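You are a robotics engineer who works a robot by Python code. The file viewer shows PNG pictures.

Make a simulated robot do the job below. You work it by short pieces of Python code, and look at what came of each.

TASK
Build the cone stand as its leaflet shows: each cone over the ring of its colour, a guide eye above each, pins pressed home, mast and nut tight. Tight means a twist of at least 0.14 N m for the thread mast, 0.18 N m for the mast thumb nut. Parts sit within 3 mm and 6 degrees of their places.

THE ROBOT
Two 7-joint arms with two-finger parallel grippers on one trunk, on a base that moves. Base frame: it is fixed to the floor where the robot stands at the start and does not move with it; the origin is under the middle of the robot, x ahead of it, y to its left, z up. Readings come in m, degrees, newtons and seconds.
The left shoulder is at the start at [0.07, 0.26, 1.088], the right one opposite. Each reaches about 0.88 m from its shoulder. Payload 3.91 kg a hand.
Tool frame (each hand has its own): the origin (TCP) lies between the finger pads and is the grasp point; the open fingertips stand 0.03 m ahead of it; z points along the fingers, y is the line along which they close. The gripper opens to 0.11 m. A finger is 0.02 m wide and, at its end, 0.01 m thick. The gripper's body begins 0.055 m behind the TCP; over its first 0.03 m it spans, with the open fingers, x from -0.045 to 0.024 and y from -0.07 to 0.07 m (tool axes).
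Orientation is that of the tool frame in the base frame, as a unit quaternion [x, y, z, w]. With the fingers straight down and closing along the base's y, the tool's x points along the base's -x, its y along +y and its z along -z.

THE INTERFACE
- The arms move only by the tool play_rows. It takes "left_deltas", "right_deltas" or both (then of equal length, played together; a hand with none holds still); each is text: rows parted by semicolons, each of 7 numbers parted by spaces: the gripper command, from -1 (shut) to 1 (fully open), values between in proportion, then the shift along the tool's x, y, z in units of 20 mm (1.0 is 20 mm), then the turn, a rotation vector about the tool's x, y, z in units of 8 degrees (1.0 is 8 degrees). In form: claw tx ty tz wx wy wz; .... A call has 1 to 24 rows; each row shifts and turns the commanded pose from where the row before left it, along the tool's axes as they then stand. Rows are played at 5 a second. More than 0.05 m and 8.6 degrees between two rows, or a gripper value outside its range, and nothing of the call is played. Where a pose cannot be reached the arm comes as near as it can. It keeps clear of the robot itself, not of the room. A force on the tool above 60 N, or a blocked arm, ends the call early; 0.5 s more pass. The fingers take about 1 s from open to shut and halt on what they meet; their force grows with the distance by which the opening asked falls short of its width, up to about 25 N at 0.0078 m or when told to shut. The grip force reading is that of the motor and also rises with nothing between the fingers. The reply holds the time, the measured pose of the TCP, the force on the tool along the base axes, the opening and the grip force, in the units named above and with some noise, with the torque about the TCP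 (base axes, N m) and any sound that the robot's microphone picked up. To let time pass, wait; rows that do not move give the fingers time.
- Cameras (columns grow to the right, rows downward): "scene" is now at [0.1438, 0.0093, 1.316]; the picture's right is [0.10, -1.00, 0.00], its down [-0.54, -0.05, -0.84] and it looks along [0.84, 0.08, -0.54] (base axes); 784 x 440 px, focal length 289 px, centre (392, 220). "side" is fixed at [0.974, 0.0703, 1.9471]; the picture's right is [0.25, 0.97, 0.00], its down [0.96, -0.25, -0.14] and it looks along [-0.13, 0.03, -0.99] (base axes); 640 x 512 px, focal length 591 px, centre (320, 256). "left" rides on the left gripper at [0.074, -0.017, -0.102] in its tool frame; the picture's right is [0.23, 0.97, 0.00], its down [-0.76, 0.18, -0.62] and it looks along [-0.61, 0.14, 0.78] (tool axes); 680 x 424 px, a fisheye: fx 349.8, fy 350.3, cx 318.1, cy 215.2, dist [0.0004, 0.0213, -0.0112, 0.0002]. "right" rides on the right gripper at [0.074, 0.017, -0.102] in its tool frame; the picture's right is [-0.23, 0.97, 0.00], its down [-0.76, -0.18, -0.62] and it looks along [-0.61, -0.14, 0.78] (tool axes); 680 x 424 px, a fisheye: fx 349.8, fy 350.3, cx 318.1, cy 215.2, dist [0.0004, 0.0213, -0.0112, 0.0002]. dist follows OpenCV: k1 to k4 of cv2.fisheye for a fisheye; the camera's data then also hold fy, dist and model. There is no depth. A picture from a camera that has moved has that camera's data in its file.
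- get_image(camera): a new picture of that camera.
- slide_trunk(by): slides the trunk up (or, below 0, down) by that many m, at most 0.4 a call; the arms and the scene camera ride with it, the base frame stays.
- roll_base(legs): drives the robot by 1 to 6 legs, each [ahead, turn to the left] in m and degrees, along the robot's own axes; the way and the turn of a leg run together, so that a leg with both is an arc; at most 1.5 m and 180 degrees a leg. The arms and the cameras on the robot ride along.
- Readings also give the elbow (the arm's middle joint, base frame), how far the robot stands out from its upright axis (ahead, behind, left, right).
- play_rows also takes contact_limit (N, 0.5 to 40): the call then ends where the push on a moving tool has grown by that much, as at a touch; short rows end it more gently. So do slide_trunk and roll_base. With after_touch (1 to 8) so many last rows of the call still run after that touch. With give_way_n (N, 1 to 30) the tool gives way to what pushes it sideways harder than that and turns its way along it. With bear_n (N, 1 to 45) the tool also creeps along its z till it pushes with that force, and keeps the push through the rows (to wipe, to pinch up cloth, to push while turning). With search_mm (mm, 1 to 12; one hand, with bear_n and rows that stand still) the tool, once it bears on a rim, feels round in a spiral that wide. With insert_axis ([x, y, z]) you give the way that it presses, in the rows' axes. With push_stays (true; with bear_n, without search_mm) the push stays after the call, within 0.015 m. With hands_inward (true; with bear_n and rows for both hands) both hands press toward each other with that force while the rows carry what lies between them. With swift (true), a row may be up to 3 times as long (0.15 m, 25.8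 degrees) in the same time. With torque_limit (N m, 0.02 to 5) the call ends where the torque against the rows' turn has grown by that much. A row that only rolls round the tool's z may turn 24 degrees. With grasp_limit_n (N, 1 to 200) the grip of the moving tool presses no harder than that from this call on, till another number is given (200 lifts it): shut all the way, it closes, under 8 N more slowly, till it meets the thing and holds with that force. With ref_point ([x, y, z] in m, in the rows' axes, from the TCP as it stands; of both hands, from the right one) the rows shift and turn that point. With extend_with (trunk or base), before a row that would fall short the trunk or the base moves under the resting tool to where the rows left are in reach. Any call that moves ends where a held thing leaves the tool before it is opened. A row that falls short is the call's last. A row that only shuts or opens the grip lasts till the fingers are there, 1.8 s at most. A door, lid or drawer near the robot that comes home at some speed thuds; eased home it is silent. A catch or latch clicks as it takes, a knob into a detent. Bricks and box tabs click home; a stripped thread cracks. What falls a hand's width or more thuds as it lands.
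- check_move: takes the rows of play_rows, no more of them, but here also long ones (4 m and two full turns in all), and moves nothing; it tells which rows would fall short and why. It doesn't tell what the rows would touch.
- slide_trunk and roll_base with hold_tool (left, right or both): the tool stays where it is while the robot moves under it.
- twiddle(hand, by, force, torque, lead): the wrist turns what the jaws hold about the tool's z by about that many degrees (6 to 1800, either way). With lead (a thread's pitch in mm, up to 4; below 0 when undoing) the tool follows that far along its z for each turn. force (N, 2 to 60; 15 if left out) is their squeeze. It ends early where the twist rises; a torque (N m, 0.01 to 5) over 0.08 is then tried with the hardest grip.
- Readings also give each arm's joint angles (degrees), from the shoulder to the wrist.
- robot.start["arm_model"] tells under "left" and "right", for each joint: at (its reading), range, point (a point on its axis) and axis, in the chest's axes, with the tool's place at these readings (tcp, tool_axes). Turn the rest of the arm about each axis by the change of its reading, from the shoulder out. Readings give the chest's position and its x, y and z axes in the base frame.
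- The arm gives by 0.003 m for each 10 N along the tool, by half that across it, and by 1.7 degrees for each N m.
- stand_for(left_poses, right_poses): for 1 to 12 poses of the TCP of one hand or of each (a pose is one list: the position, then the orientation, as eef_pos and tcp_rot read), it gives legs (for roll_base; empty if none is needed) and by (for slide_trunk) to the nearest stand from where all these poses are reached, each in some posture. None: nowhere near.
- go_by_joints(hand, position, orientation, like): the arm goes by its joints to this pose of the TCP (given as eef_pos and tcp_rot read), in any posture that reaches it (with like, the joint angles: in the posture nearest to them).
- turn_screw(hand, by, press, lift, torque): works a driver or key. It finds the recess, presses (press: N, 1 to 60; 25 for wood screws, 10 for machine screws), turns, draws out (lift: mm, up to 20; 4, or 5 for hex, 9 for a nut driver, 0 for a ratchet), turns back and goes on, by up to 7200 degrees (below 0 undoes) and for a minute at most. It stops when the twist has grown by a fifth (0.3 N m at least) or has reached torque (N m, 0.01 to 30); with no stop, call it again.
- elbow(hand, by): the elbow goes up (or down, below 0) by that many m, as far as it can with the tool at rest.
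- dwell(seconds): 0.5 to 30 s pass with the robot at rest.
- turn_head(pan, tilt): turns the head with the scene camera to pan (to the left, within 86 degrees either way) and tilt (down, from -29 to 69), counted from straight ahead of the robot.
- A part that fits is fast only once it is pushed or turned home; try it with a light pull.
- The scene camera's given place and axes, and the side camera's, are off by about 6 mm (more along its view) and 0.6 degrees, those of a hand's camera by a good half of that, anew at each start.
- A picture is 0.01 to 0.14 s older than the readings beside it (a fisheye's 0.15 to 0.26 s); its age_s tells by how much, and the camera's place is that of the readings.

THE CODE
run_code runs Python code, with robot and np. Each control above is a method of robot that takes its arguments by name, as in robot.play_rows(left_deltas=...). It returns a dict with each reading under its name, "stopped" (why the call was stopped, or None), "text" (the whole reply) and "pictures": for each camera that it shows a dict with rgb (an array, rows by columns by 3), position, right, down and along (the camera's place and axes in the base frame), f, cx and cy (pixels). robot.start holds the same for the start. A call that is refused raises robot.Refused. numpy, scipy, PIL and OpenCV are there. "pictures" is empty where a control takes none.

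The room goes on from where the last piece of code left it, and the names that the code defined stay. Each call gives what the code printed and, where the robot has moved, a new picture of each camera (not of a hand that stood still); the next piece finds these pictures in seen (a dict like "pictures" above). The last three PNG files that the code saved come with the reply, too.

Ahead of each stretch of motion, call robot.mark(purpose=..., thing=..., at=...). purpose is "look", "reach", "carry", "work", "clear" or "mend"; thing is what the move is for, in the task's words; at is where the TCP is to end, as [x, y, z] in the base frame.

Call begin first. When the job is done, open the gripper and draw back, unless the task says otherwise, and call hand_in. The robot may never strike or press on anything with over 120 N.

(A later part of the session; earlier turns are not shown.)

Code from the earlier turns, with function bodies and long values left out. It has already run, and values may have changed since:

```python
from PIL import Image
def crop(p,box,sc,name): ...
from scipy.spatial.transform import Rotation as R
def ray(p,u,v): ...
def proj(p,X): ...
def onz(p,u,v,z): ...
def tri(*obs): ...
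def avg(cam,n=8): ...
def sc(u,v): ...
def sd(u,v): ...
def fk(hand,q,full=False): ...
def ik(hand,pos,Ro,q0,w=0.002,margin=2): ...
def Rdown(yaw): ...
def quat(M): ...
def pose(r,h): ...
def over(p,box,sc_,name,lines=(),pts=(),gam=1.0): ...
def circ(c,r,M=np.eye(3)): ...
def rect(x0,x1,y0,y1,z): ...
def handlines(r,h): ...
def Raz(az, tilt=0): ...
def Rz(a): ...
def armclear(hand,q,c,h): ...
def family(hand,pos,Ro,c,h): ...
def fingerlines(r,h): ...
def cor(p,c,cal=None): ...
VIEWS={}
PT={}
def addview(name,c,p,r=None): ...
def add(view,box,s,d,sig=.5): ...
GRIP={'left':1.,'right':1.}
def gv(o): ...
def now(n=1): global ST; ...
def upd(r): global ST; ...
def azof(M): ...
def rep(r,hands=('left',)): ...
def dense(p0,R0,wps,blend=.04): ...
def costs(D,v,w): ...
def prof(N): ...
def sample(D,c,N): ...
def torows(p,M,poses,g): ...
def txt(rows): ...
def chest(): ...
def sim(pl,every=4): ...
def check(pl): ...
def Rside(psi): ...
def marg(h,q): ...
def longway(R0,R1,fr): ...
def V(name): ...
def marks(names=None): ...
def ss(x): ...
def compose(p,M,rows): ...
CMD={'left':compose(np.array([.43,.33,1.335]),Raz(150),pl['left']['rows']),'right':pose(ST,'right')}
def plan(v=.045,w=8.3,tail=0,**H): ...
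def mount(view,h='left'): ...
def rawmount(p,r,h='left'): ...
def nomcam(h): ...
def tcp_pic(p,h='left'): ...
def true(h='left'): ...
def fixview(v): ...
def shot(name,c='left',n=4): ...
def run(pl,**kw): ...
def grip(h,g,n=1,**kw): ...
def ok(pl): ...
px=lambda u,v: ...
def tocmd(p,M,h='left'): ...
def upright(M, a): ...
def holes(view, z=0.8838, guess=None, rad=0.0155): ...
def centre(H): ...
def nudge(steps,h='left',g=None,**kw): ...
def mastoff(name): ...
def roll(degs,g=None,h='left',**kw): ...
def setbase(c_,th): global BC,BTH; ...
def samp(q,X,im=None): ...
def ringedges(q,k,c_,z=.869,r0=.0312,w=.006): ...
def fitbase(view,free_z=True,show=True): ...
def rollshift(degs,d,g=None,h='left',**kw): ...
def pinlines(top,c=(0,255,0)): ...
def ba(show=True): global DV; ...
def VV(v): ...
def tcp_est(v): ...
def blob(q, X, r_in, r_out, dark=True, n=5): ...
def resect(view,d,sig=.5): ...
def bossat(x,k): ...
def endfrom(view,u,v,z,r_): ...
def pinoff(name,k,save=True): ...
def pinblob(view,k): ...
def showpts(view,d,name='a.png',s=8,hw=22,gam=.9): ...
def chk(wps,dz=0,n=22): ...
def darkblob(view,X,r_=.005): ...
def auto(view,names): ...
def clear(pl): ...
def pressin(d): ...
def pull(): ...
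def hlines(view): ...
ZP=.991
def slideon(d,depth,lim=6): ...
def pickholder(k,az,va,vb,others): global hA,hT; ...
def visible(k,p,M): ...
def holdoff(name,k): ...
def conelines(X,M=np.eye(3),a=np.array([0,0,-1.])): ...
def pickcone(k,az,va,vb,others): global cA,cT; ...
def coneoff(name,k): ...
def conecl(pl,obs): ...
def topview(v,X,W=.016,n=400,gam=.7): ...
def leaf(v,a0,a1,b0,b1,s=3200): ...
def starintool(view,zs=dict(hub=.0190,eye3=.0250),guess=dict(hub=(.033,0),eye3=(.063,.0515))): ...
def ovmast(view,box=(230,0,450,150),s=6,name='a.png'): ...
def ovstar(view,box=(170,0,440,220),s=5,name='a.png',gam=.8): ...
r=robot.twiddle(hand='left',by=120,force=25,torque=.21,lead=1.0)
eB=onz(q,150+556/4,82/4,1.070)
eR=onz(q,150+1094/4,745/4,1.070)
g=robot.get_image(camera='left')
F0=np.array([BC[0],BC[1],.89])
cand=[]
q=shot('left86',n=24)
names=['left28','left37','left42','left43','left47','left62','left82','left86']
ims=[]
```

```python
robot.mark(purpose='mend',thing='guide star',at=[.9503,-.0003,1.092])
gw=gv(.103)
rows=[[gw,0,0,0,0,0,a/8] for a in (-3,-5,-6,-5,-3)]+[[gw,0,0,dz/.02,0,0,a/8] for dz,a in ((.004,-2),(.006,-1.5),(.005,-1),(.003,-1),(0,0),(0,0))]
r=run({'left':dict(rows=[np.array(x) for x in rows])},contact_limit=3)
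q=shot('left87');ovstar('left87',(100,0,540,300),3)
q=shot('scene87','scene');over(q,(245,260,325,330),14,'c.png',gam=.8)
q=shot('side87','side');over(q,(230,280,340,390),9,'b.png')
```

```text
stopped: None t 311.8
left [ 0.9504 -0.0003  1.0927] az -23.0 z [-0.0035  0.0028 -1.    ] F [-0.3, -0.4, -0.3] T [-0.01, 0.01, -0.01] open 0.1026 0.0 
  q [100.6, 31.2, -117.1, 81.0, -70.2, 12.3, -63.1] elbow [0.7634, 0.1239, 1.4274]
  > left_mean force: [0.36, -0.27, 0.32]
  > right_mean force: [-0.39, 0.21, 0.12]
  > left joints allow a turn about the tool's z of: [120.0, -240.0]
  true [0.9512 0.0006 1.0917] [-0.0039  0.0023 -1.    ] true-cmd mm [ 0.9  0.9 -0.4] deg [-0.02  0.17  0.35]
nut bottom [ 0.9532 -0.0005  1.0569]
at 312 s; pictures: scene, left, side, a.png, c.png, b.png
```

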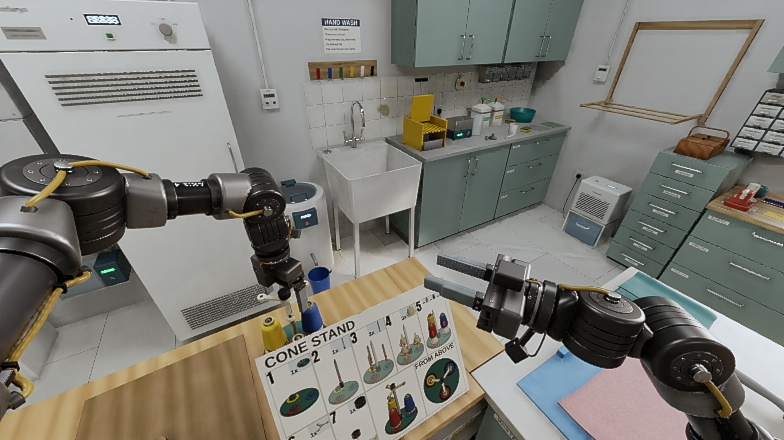

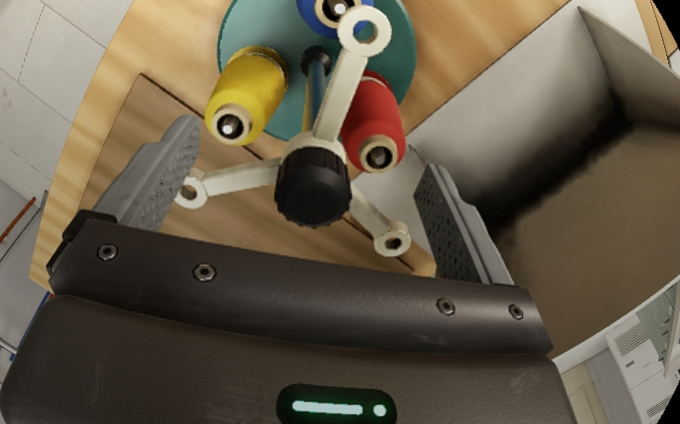

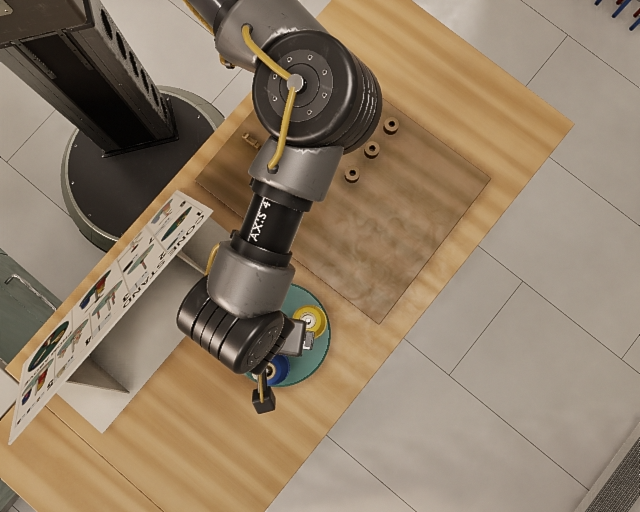

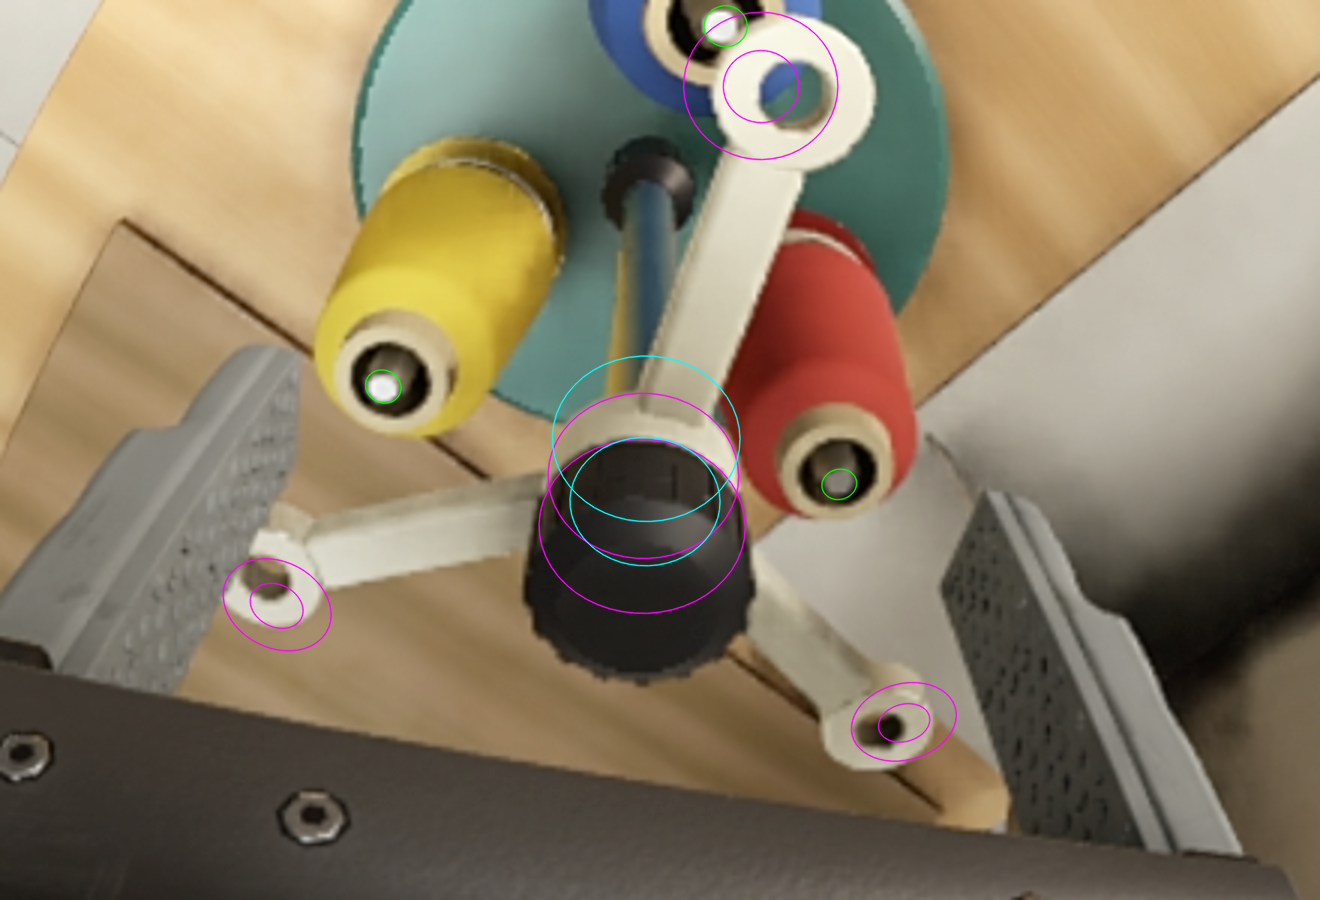

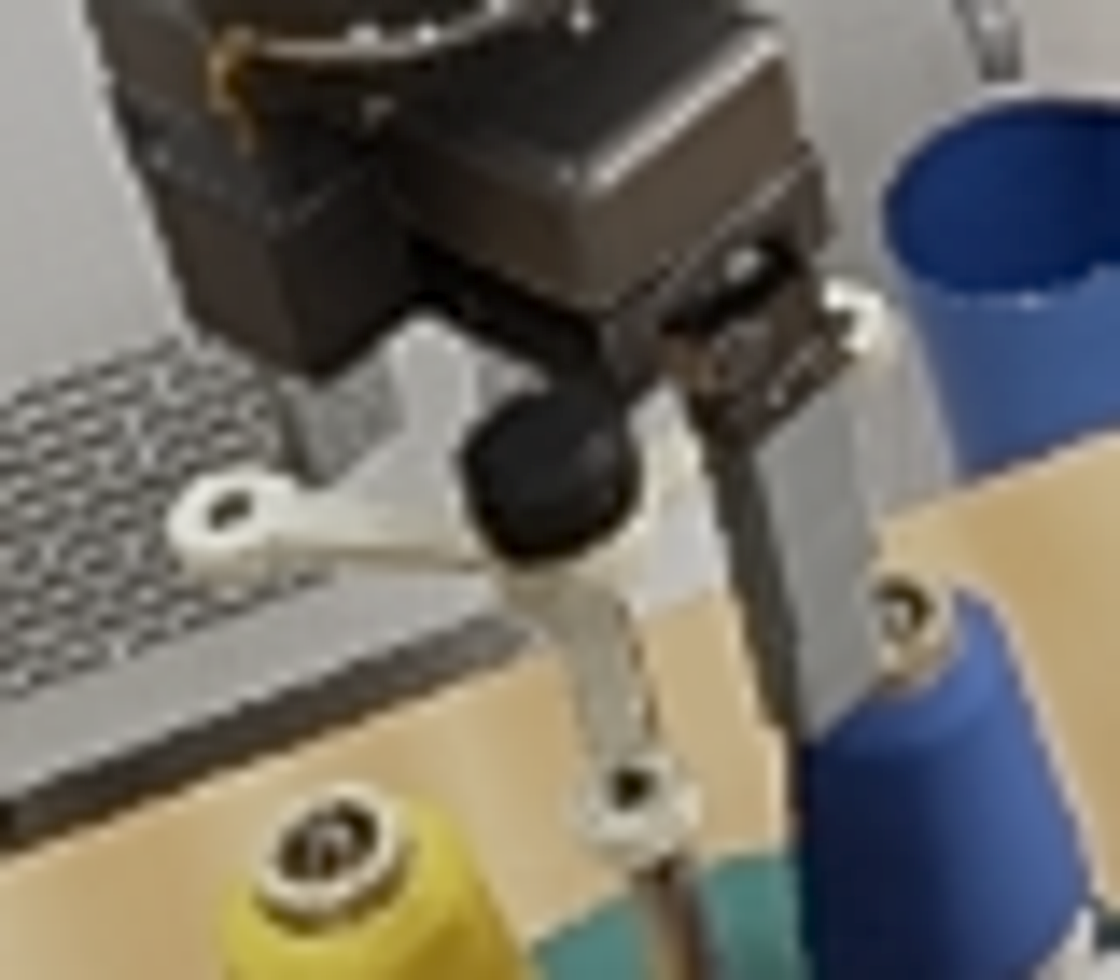

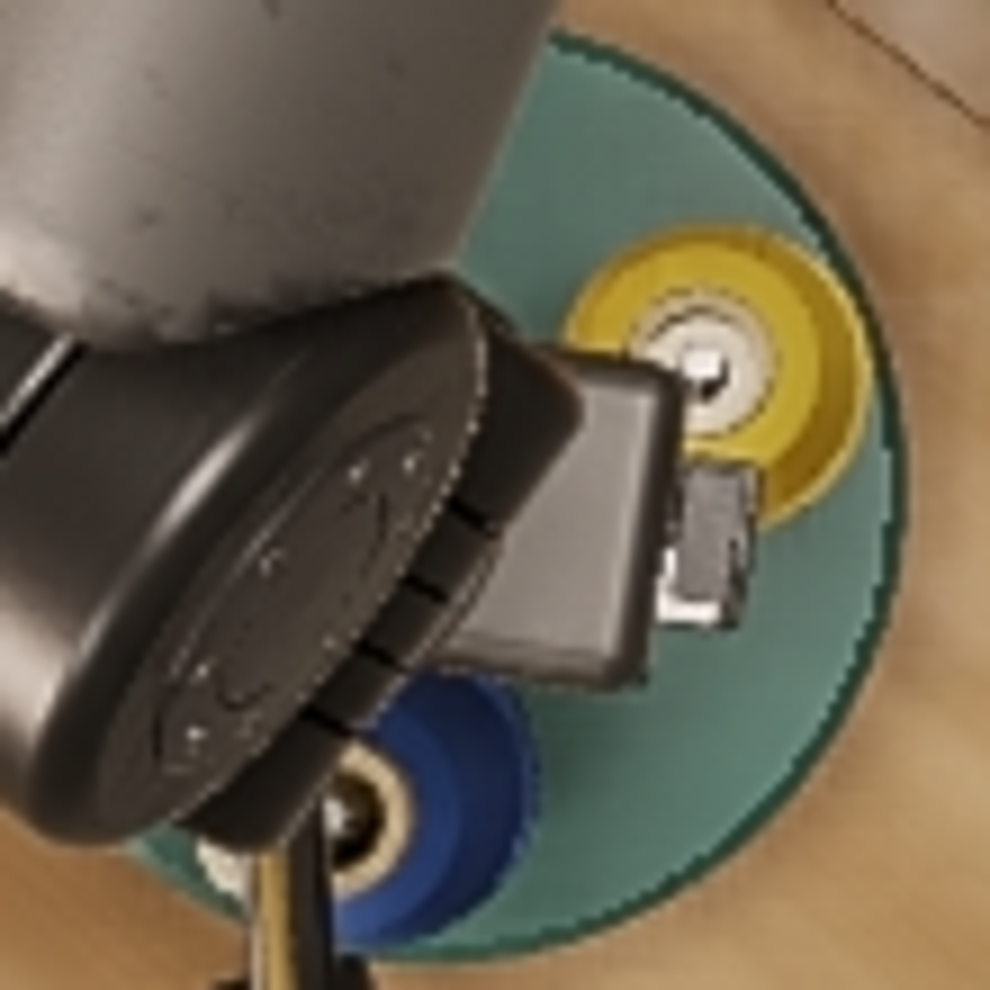

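```python
def ang3(P,ref):
    P=np.array(P)[:,:2];Q=np.array(ref)[:,:2];a=P-P.mean(0);b=Q-Q.mean(0)
    return np.degrees(np.arctan2((b[:,0]*a[:,1]-b[:,1]*a[:,0]).sum(),(a*b).sum()))
q=V('left87')
E=[onz(q,100+u/3,v/3,1.070) for u,v in ((876,733),(797,96),(265,579))];Pn=[onz(q,100+u/3,v/3,ZP) for u,v in ((838,483),(722,26),(382,387))]
print('before',ang3(E,Pn),[(np.hypot(*(a-b)[:2])*1000).round(1) for a,b in zip(E,Pn)])
r=roll([-2,-2,-1.2,-.9,-.8,-.8,-.8,0,0],torque_limit=.33)
q=shot('left88');ovstar('left88',(100,0,540,300),3)
Image.fromarray(np.hstack([topview(v,np.array([.9498,.0003,1.090]),.019,n=640,gam=.5) for v in ('left87','left88')])).save('b.png')
```

```text
before -4.432243658637459 [np.float64(4.7), np.float64(4.5), np.float64(4.7)]
stopped: None t 314.1
left [ 0.9519 -0.0001  1.0928] az -15.2 z [ 0.0025  0.0037 -1.    ] F [3.6, 0.4, 0.5] T [0.0, -0.1, -0.2] open 0.1028 0.9 
  q [100.1, 31.5, -115.6, 81.0, -71.2, 11.3, -55.4] elbow [0.7647, 0.1285, 1.4247]
  > left_mean force: [3.94, 0.46, 0.64]
  > right_mean force: [0.07, 0.46, 0.0]
  > left joints allow a turn about the tool's z of: [130.0, -230.0]
nut bottom [ 0.9545 -0.0006  1.0583]
at 314 s; pictures: scene, right, left, side, a.png, b.png
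```

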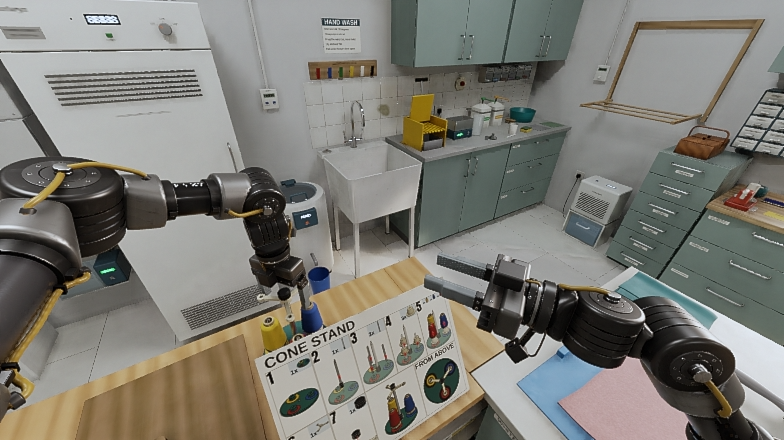

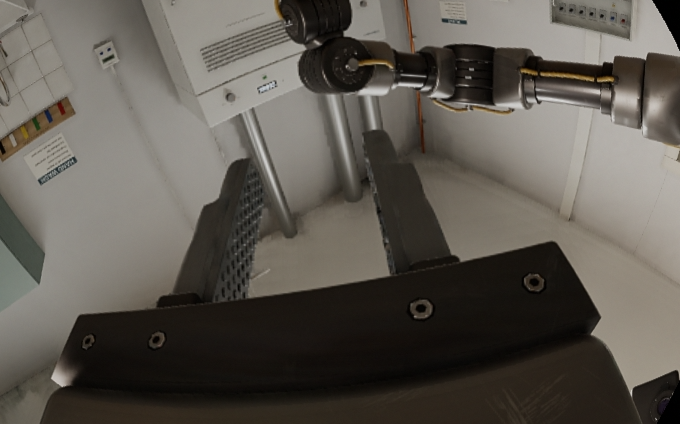

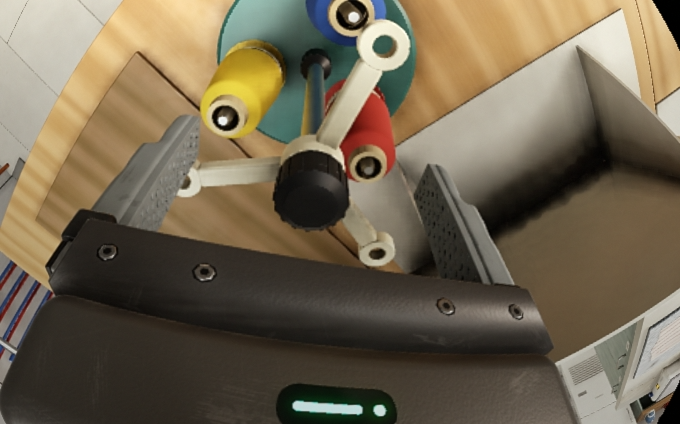

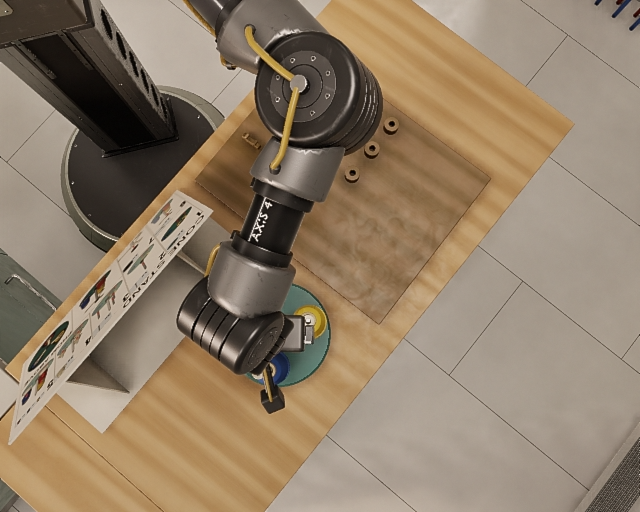

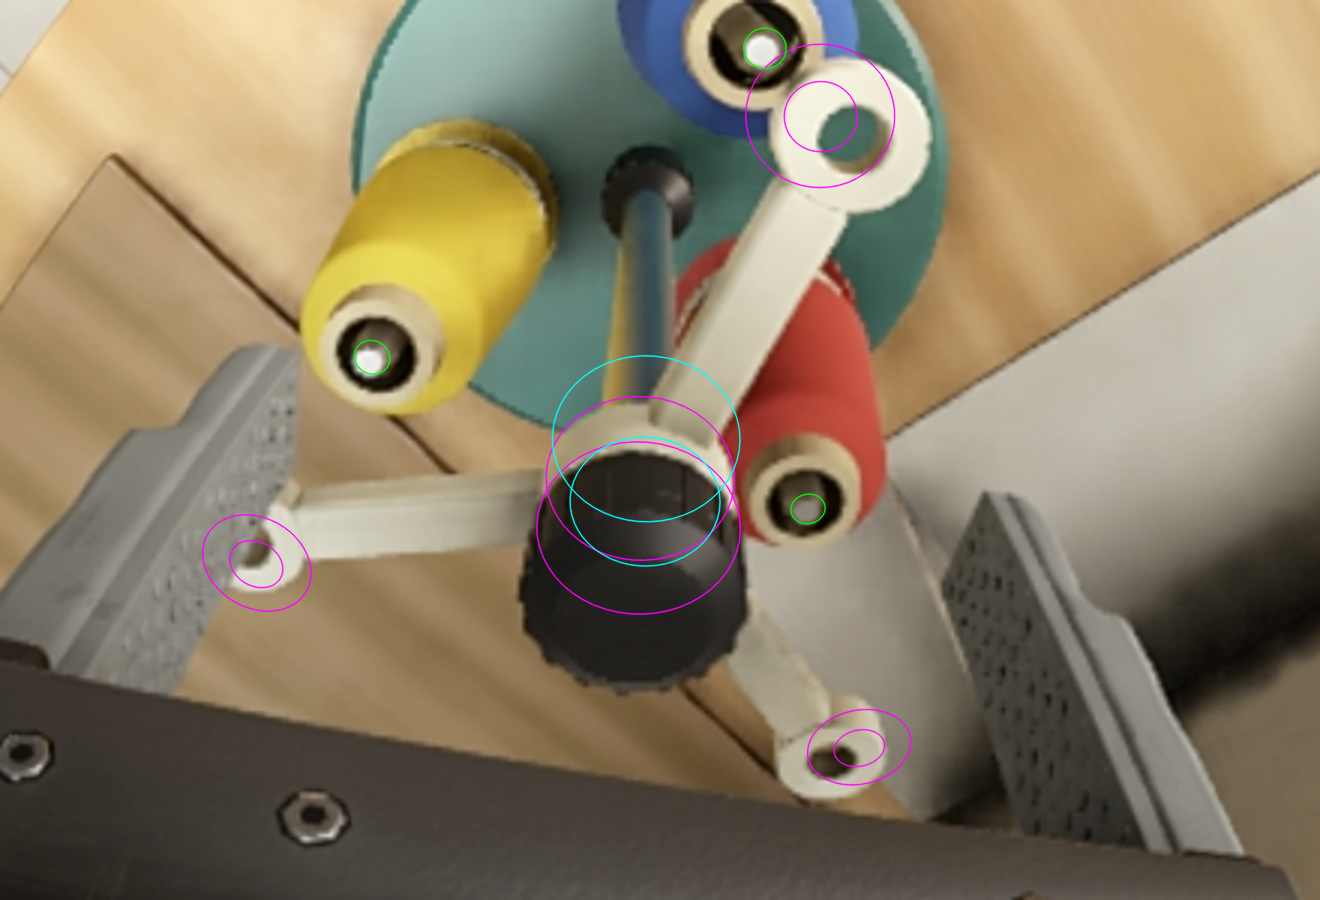

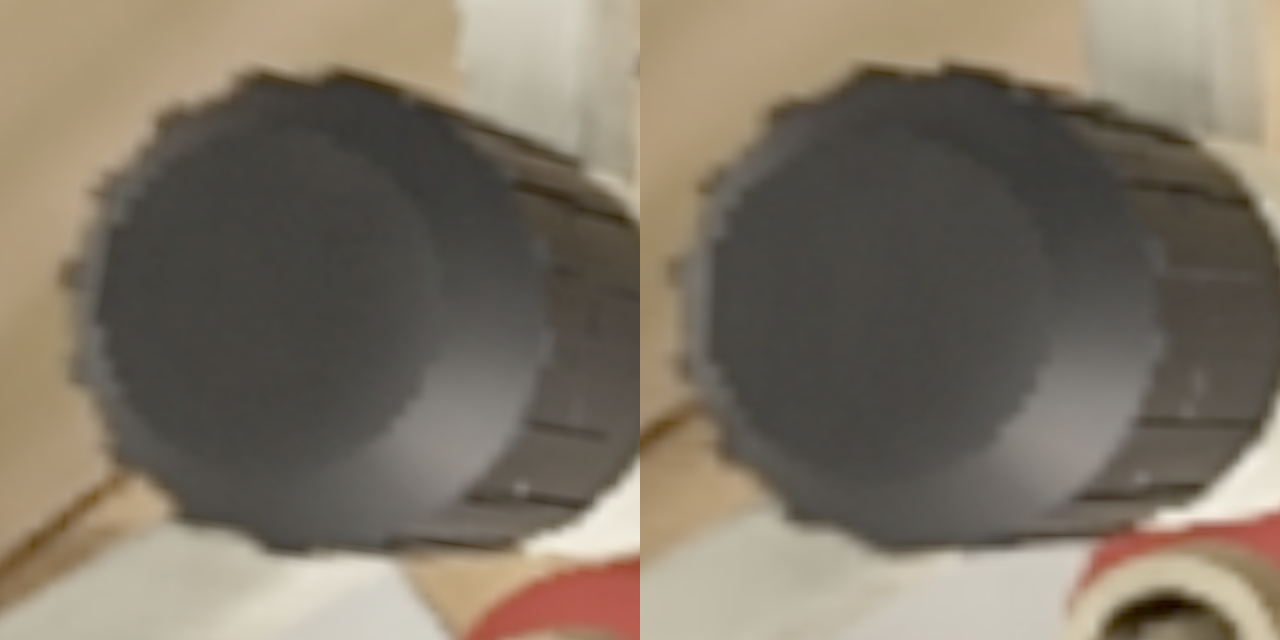

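```python
r=roll([-.7,-.7,-.7,-.7,0,0,0],torque_limit=.12)
q=shot('left89');ovstar('left89',(100,0,540,300),3)
Image.fromarray(np.hstack([topview(v,np.array([.9498,.0003,1.090]),.019,n=640,gam=.5) for v in ('left88','left89')])).save('b.png')
```

```text
stopped: None t 315.6
left [0.9519 0.0001 1.0928] az -12.2 z [ 0.0104  0.0029 -0.9999] F [3.4, -0.6, 0.2] T [0.01, -0.1, -0.21] open 0.1026 0.1 
  q [99.8, 31.8, -115.0, 81.3, -71.4, 10.7, -52.5] elbow [0.7594, 0.1295, 1.4252]
  > left_mean force: [4.17, -0.42, 0.13]
  > right_mean force: [0.31, 0.3, 0.08]
  > left joints allow a turn about the tool's z of: [130.0, -230.0]
nut bottom [ 0.9549 -0.0017  1.0577]
at 316 s; pictures: scene, side, a.png, b.png
```

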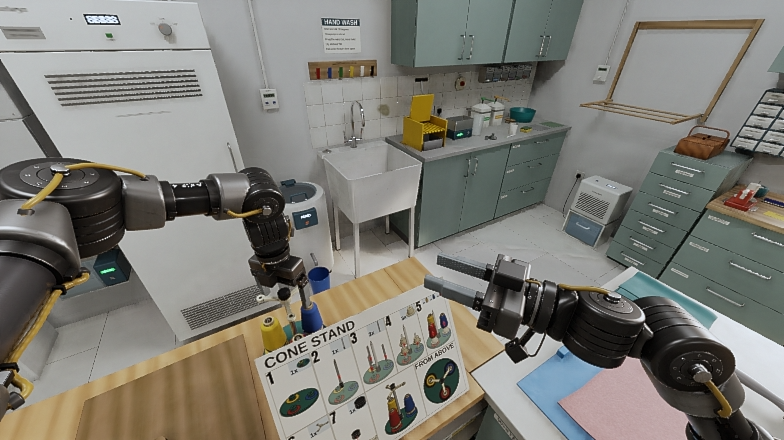

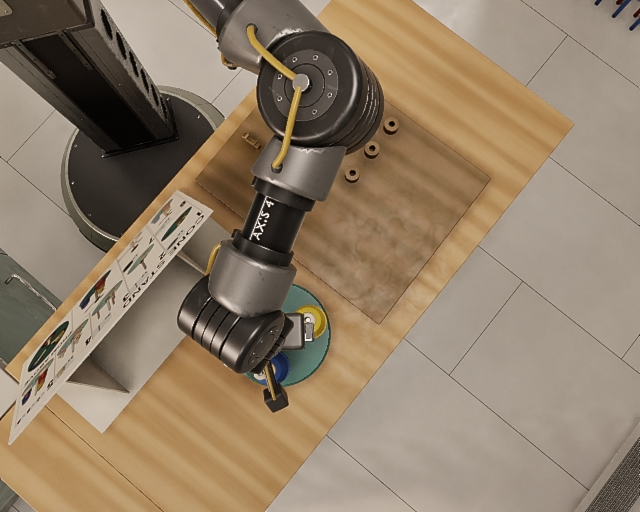

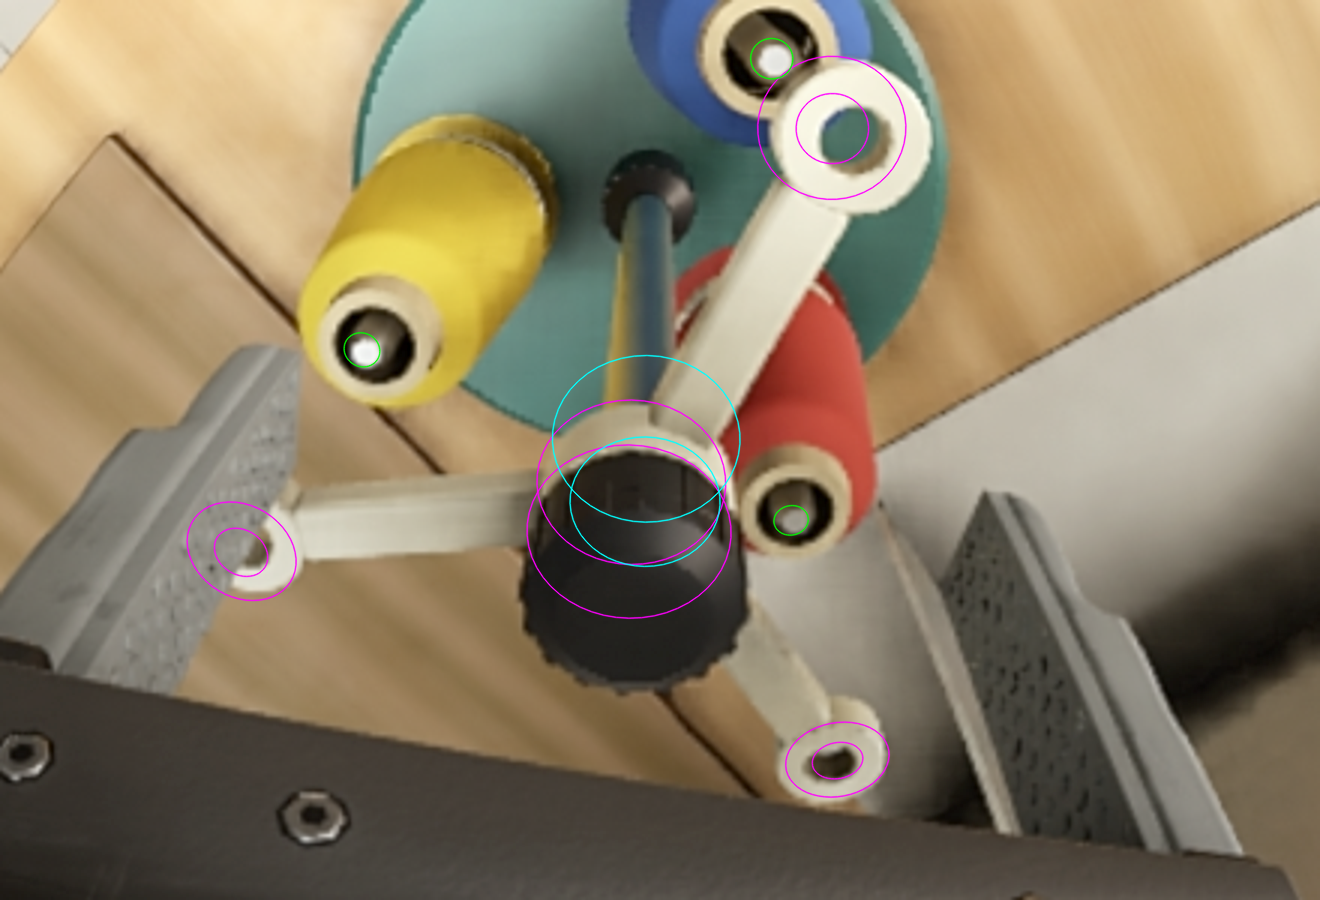

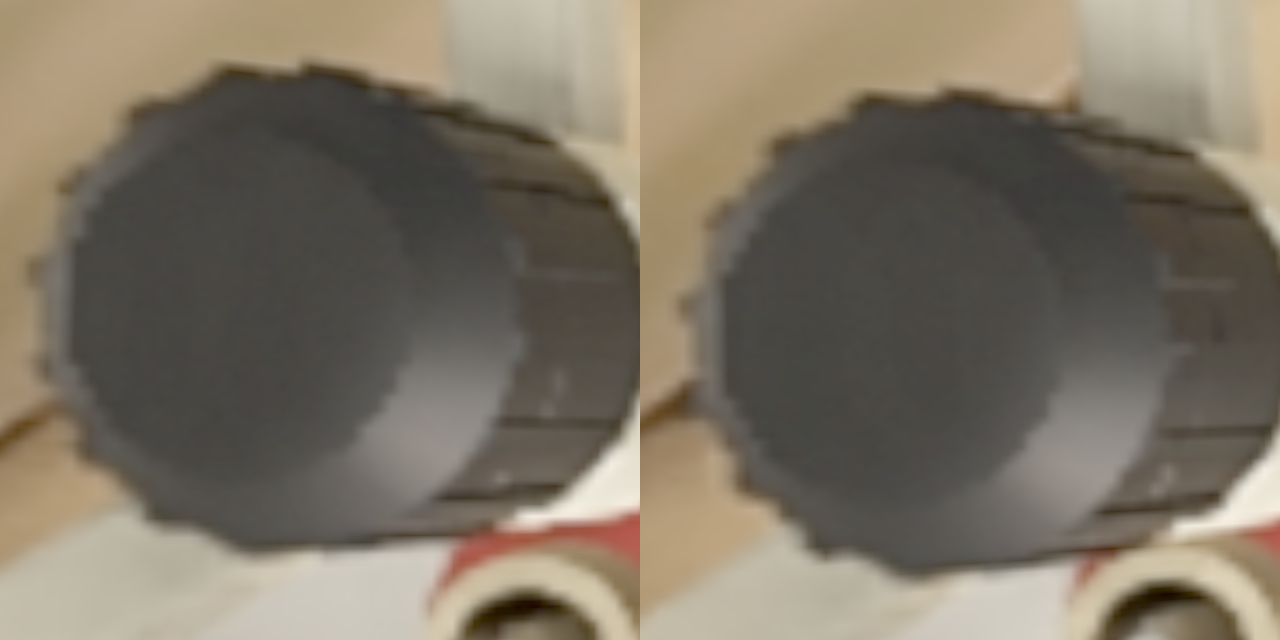

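```python
q=V('left89')
E=[onz(q,100+u/3,v/3,1.070) for u,v in ((833,763),(856,139),(247,547))];Pn=[onz(q,100+u/3,v/3,ZP) for u,v in ((792,520),(774,60),(365,353))]
print('now',ang3(E,Pn),[(np.hypot(*(a-b)[:2])*1000).round(1) for a,b in zip(E,Pn)],np.mean(E,0)-np.mean(Pn,0))
print('base turn',ang3(Pn,[PT['bR'],PT['bB'],PT['bY']]),np.mean(Pn,0))
print(true(),CMD['left'])
```

```text
now -1.3483885508998175 [np.float64(0.9), np.float64(2.2), np.float64(1.3)] [-0.0001 -0.0006  0.079 ]
base turn 0.17524892228707847 [ 0.9497 -0.0001  0.991 ]
(array([ 0.9523, -0.0009,  1.0925]), array([[ 0.9776, -0.2103,  0.0094],
       [-0.2103, -0.9776,  0.0021],
       [ 0.0087, -0.004 , -1.    ]])) (array([0.9519, 0.0001, 1.0928]), array([[ 0.9775, -0.2109,  0.0104],
       [-0.2109, -0.9775,  0.0029],
       [ 0.0095, -0.005 , -0.9999]]))
at 316 s; pictures: none, as the robot has not moved
```

```python
p0,M0=CMD['left'];a0=azof(M0)
pl=plan(tail=1,left=dict(wps=[(p0+[0,0,.0003],Raz(a0-4),.0001),(p0+[0,0,.075],Raz(a0-4),.025),(np.array([.82,.17,1.17]),Raz(a0+10))]))
print(ok(pl));clear(pl)
for p,M in pl['left']['poses']: print(p.round(4),round(azof(M),1))
```

```text
True
arm axis to leaflet 0.199 q end [ 121.   62. -124.  105.  -80.   12.  -52.]
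[0.9519 0.0001 1.093 ] -14.5
[0.9519 0.0001 1.1124] -16.2
[0.9513 0.0009 1.1519] -16.2
[0.9316 0.0262 1.1681] -14.0
[0.9074 0.0575 1.1685] -11.4
[0.8831 0.0887 1.1689] -8.9
[0.8588 0.12   1.1694] -6.3
[0.8378 0.1471 1.1697] -4.1
[0.8249 0.1637 1.1699] -2.7
[0.82 0.17 1.17] -2.2
[0.82 0.17 1.17] -2.2
at 316 s; pictures: scene, side
```

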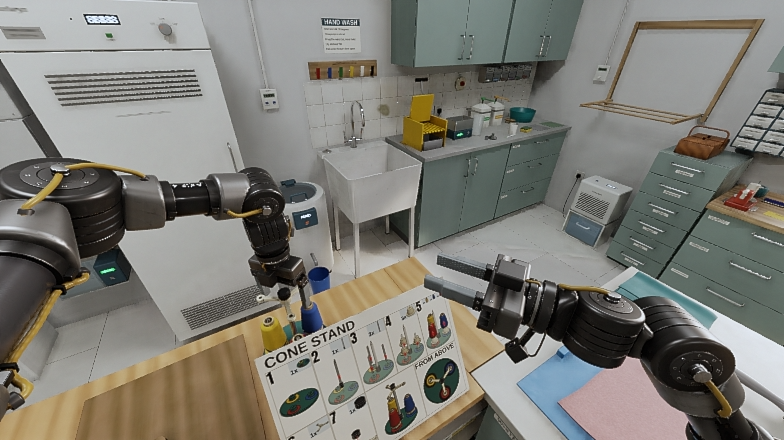

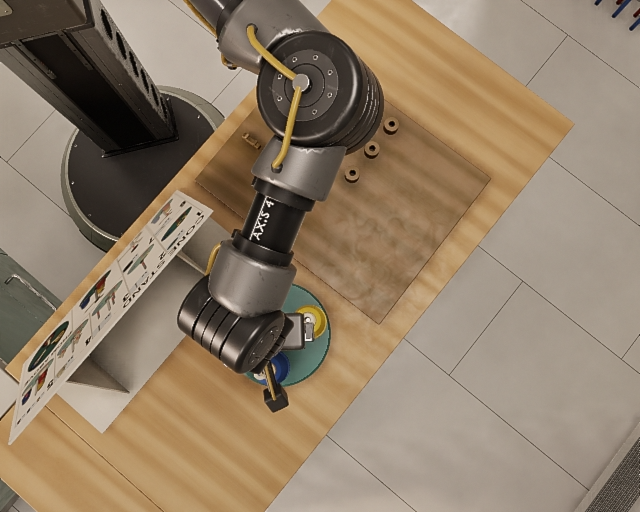

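```python
robot.mark(purpose='clear',thing='cone stand',at=[.82,.17,1.17])
ps=[(p0,M0@R.from_euler('z',2.5,degrees=True).as_matrix()),(p0+[0,0,.003],Raz(a0-4))]+pl['left']['poses'][1:]
pl={'left':dict(poses=ps,rows=torows(*CMD['left'],ps,[GRIP['left']]*len(ps)))}
r=run(pl)
q=shot('side90','side',n=8);shot('left90');q2=shot('scene90','scene',n=8)
Image.fromarray(np.hstack([over(V(v),(215,270,345,400),6,None) for v in ('side76','side90')])).save('a.png')
over(q2,(240,260,490,440),6,'b.png',gam=.8)
```

```text
stopped: None t 318.3
left [0.8172 0.17   1.1706] az -1.8 z [-0.012  -0.0018 -0.9999] F [-0.1, 0.4, 0.6] T [-0.01, -0.01, 0.01] open 0.1026 0.1 
  q [121.6, 61.5, -125.4, 104.8, -79.9, 12.6, -51.8] elbow [0.6077, 0.2752, 1.4692]
  > left joints allow a turn about the tool's z of: [120.0, -220.0]
  true [0.8185 0.1718 1.1716] [-0.0123 -0.0009 -0.9999] true-cmd mm [-1.5  1.8  1.6] deg [-0.05  0.71  0.63]
at 318 s; pictures: scene, left, side, a.png, b.png
```

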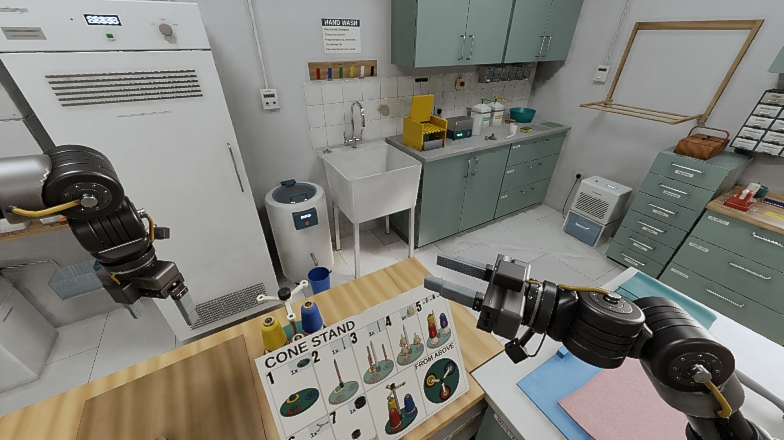

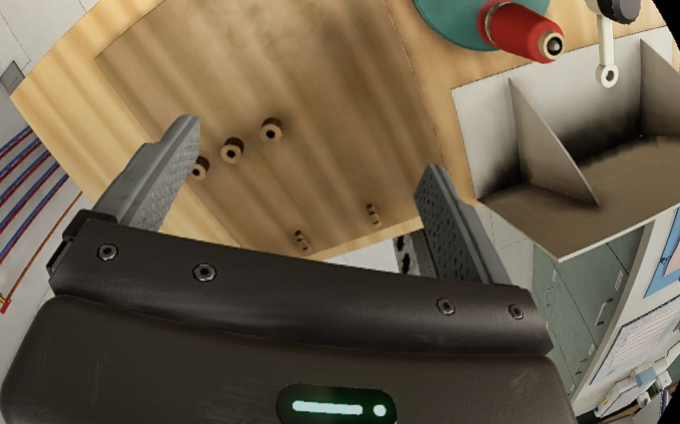

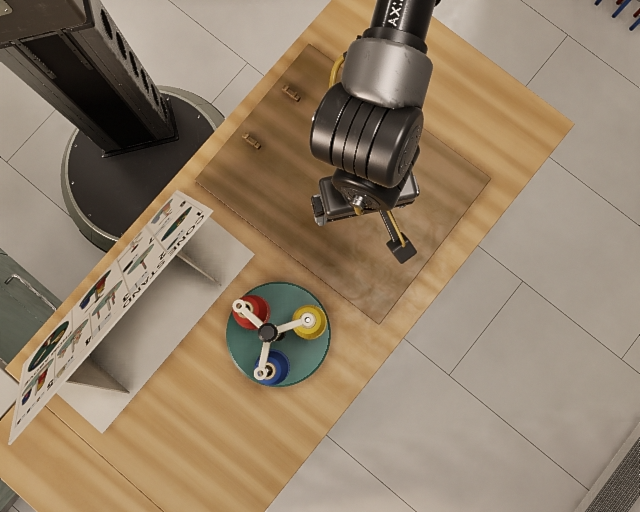

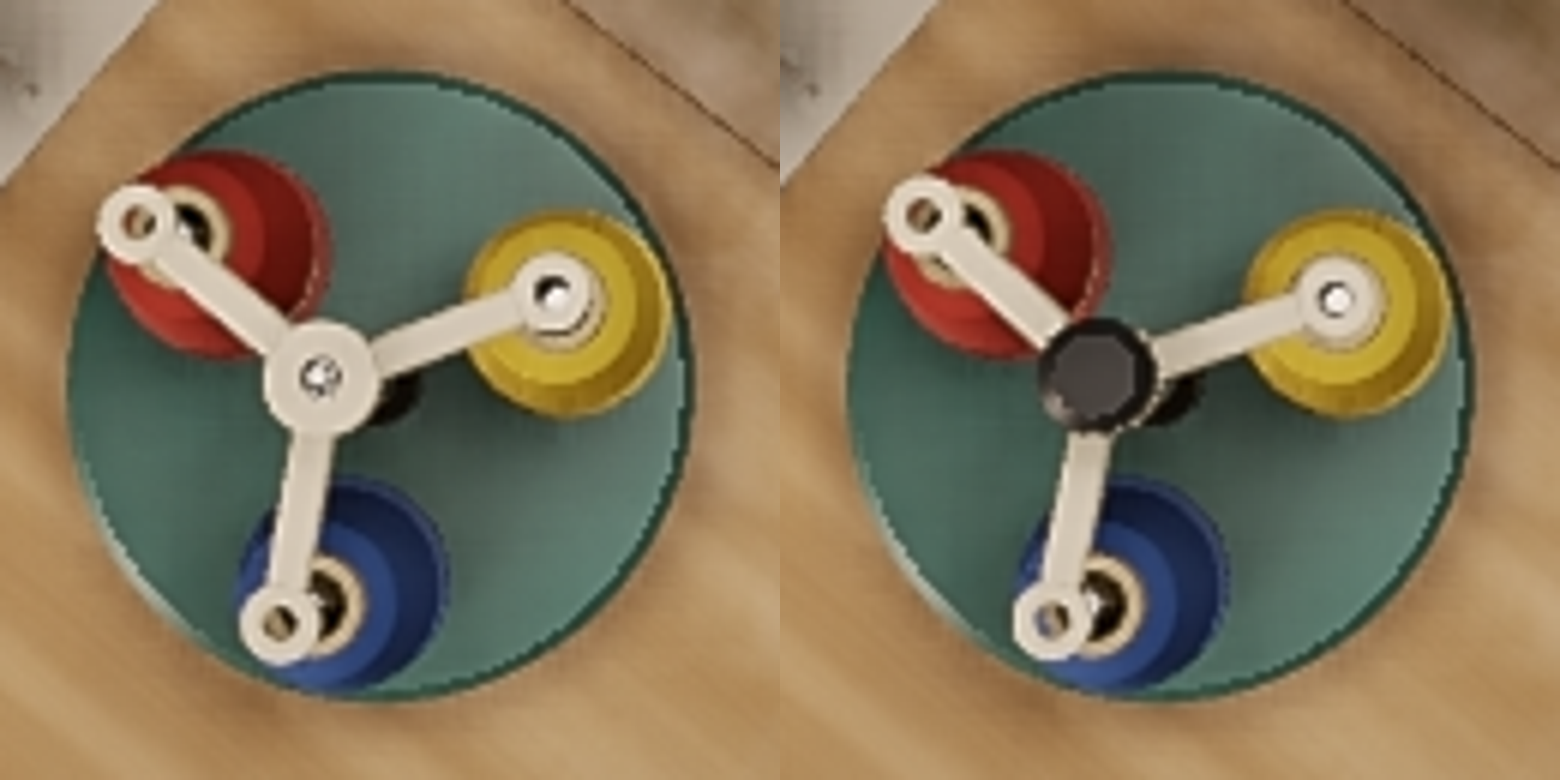

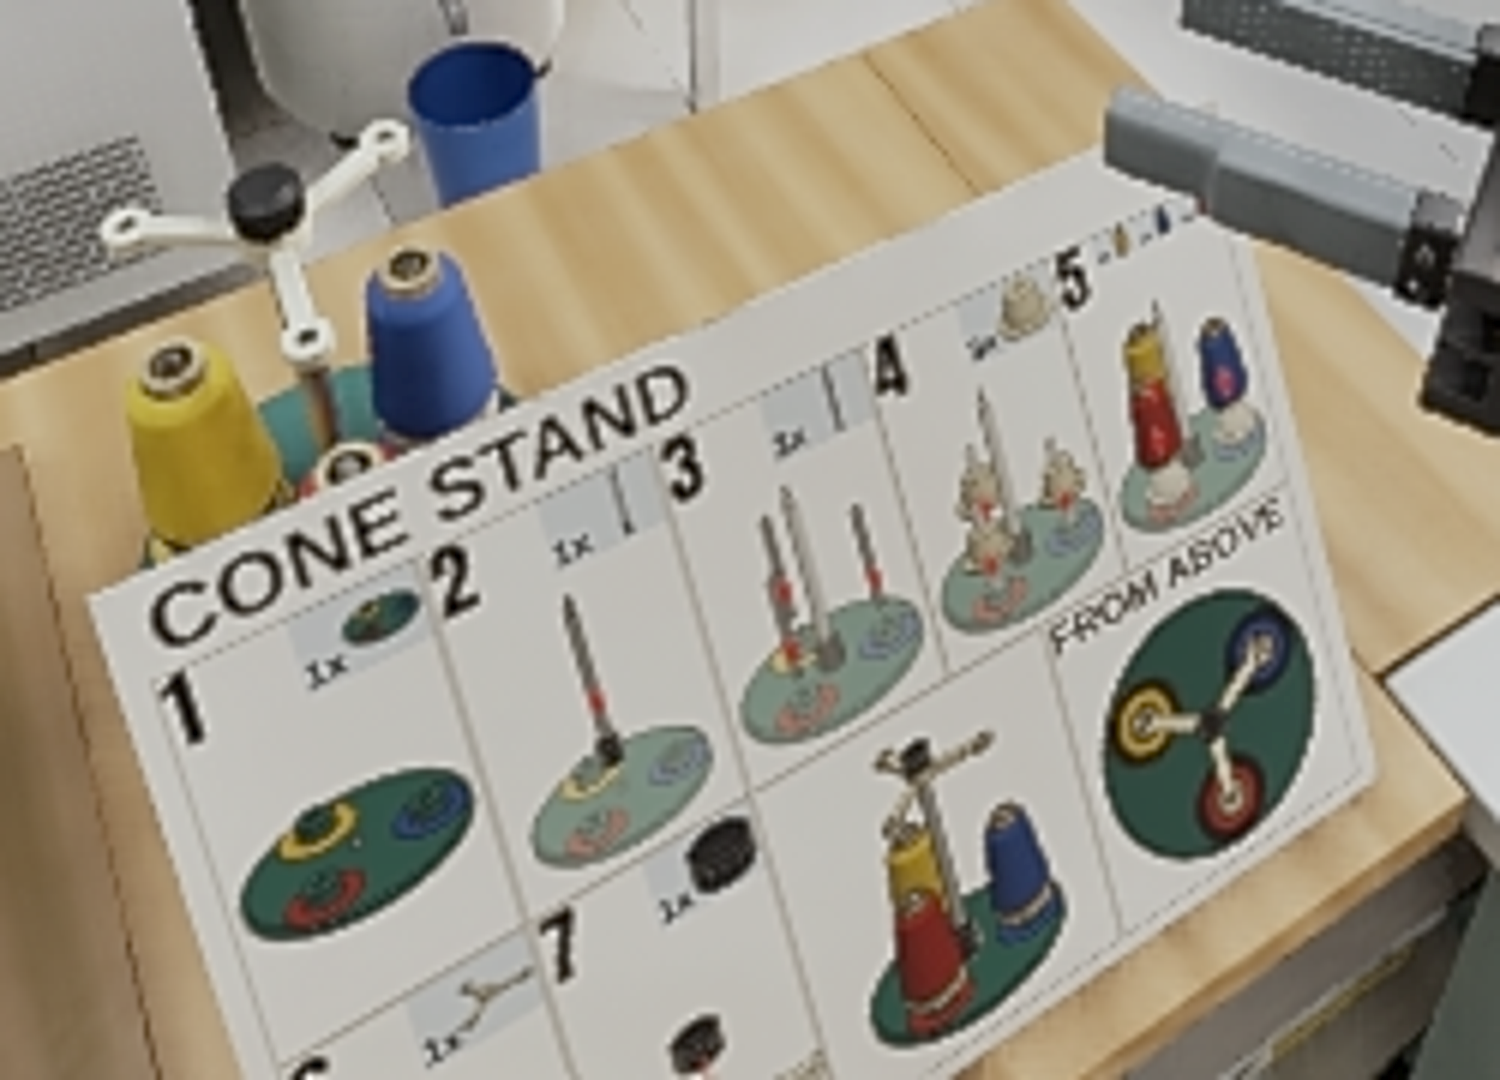

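```python
q=V('side90')
A=[onz(q,215+u/6,270+v/6,1.070) for u,v in ((139,224),(280,624),(553,293))]
B=[onz(q,215+(u-780)/6,270+v/6,1.070) for u,v in ((924,215),(1053,621),(1335,298))]
ref=[PT['bR'],PT['bB'],PT['bY']]
print('as set',ang3(A,ref),'now',ang3(B,ref),'change',ang3(B,A))
print('eye to pin mm',[(np.hypot(*(a-b)[:2])*1000).round(1) for a,b in zip(B,ref)],'moved mm',[(np.hypot(*(a-b)[:2])*1000).round(1) for a,b in zip(B,A)])
```

```text
as set 0.203162477544355 now -1.5810670791465296 change -1.7839982261467928
eye to pin mm [np.float64(1.9), np.float64(1.5), np.float64(1.6)] moved mm [np.float64(2.5), np.float64(1.9), np.float64(1.3)]
at 318 s; pictures: none, as the robot has not moved
```

Request:
hand_in()

```text
Handed in.
```

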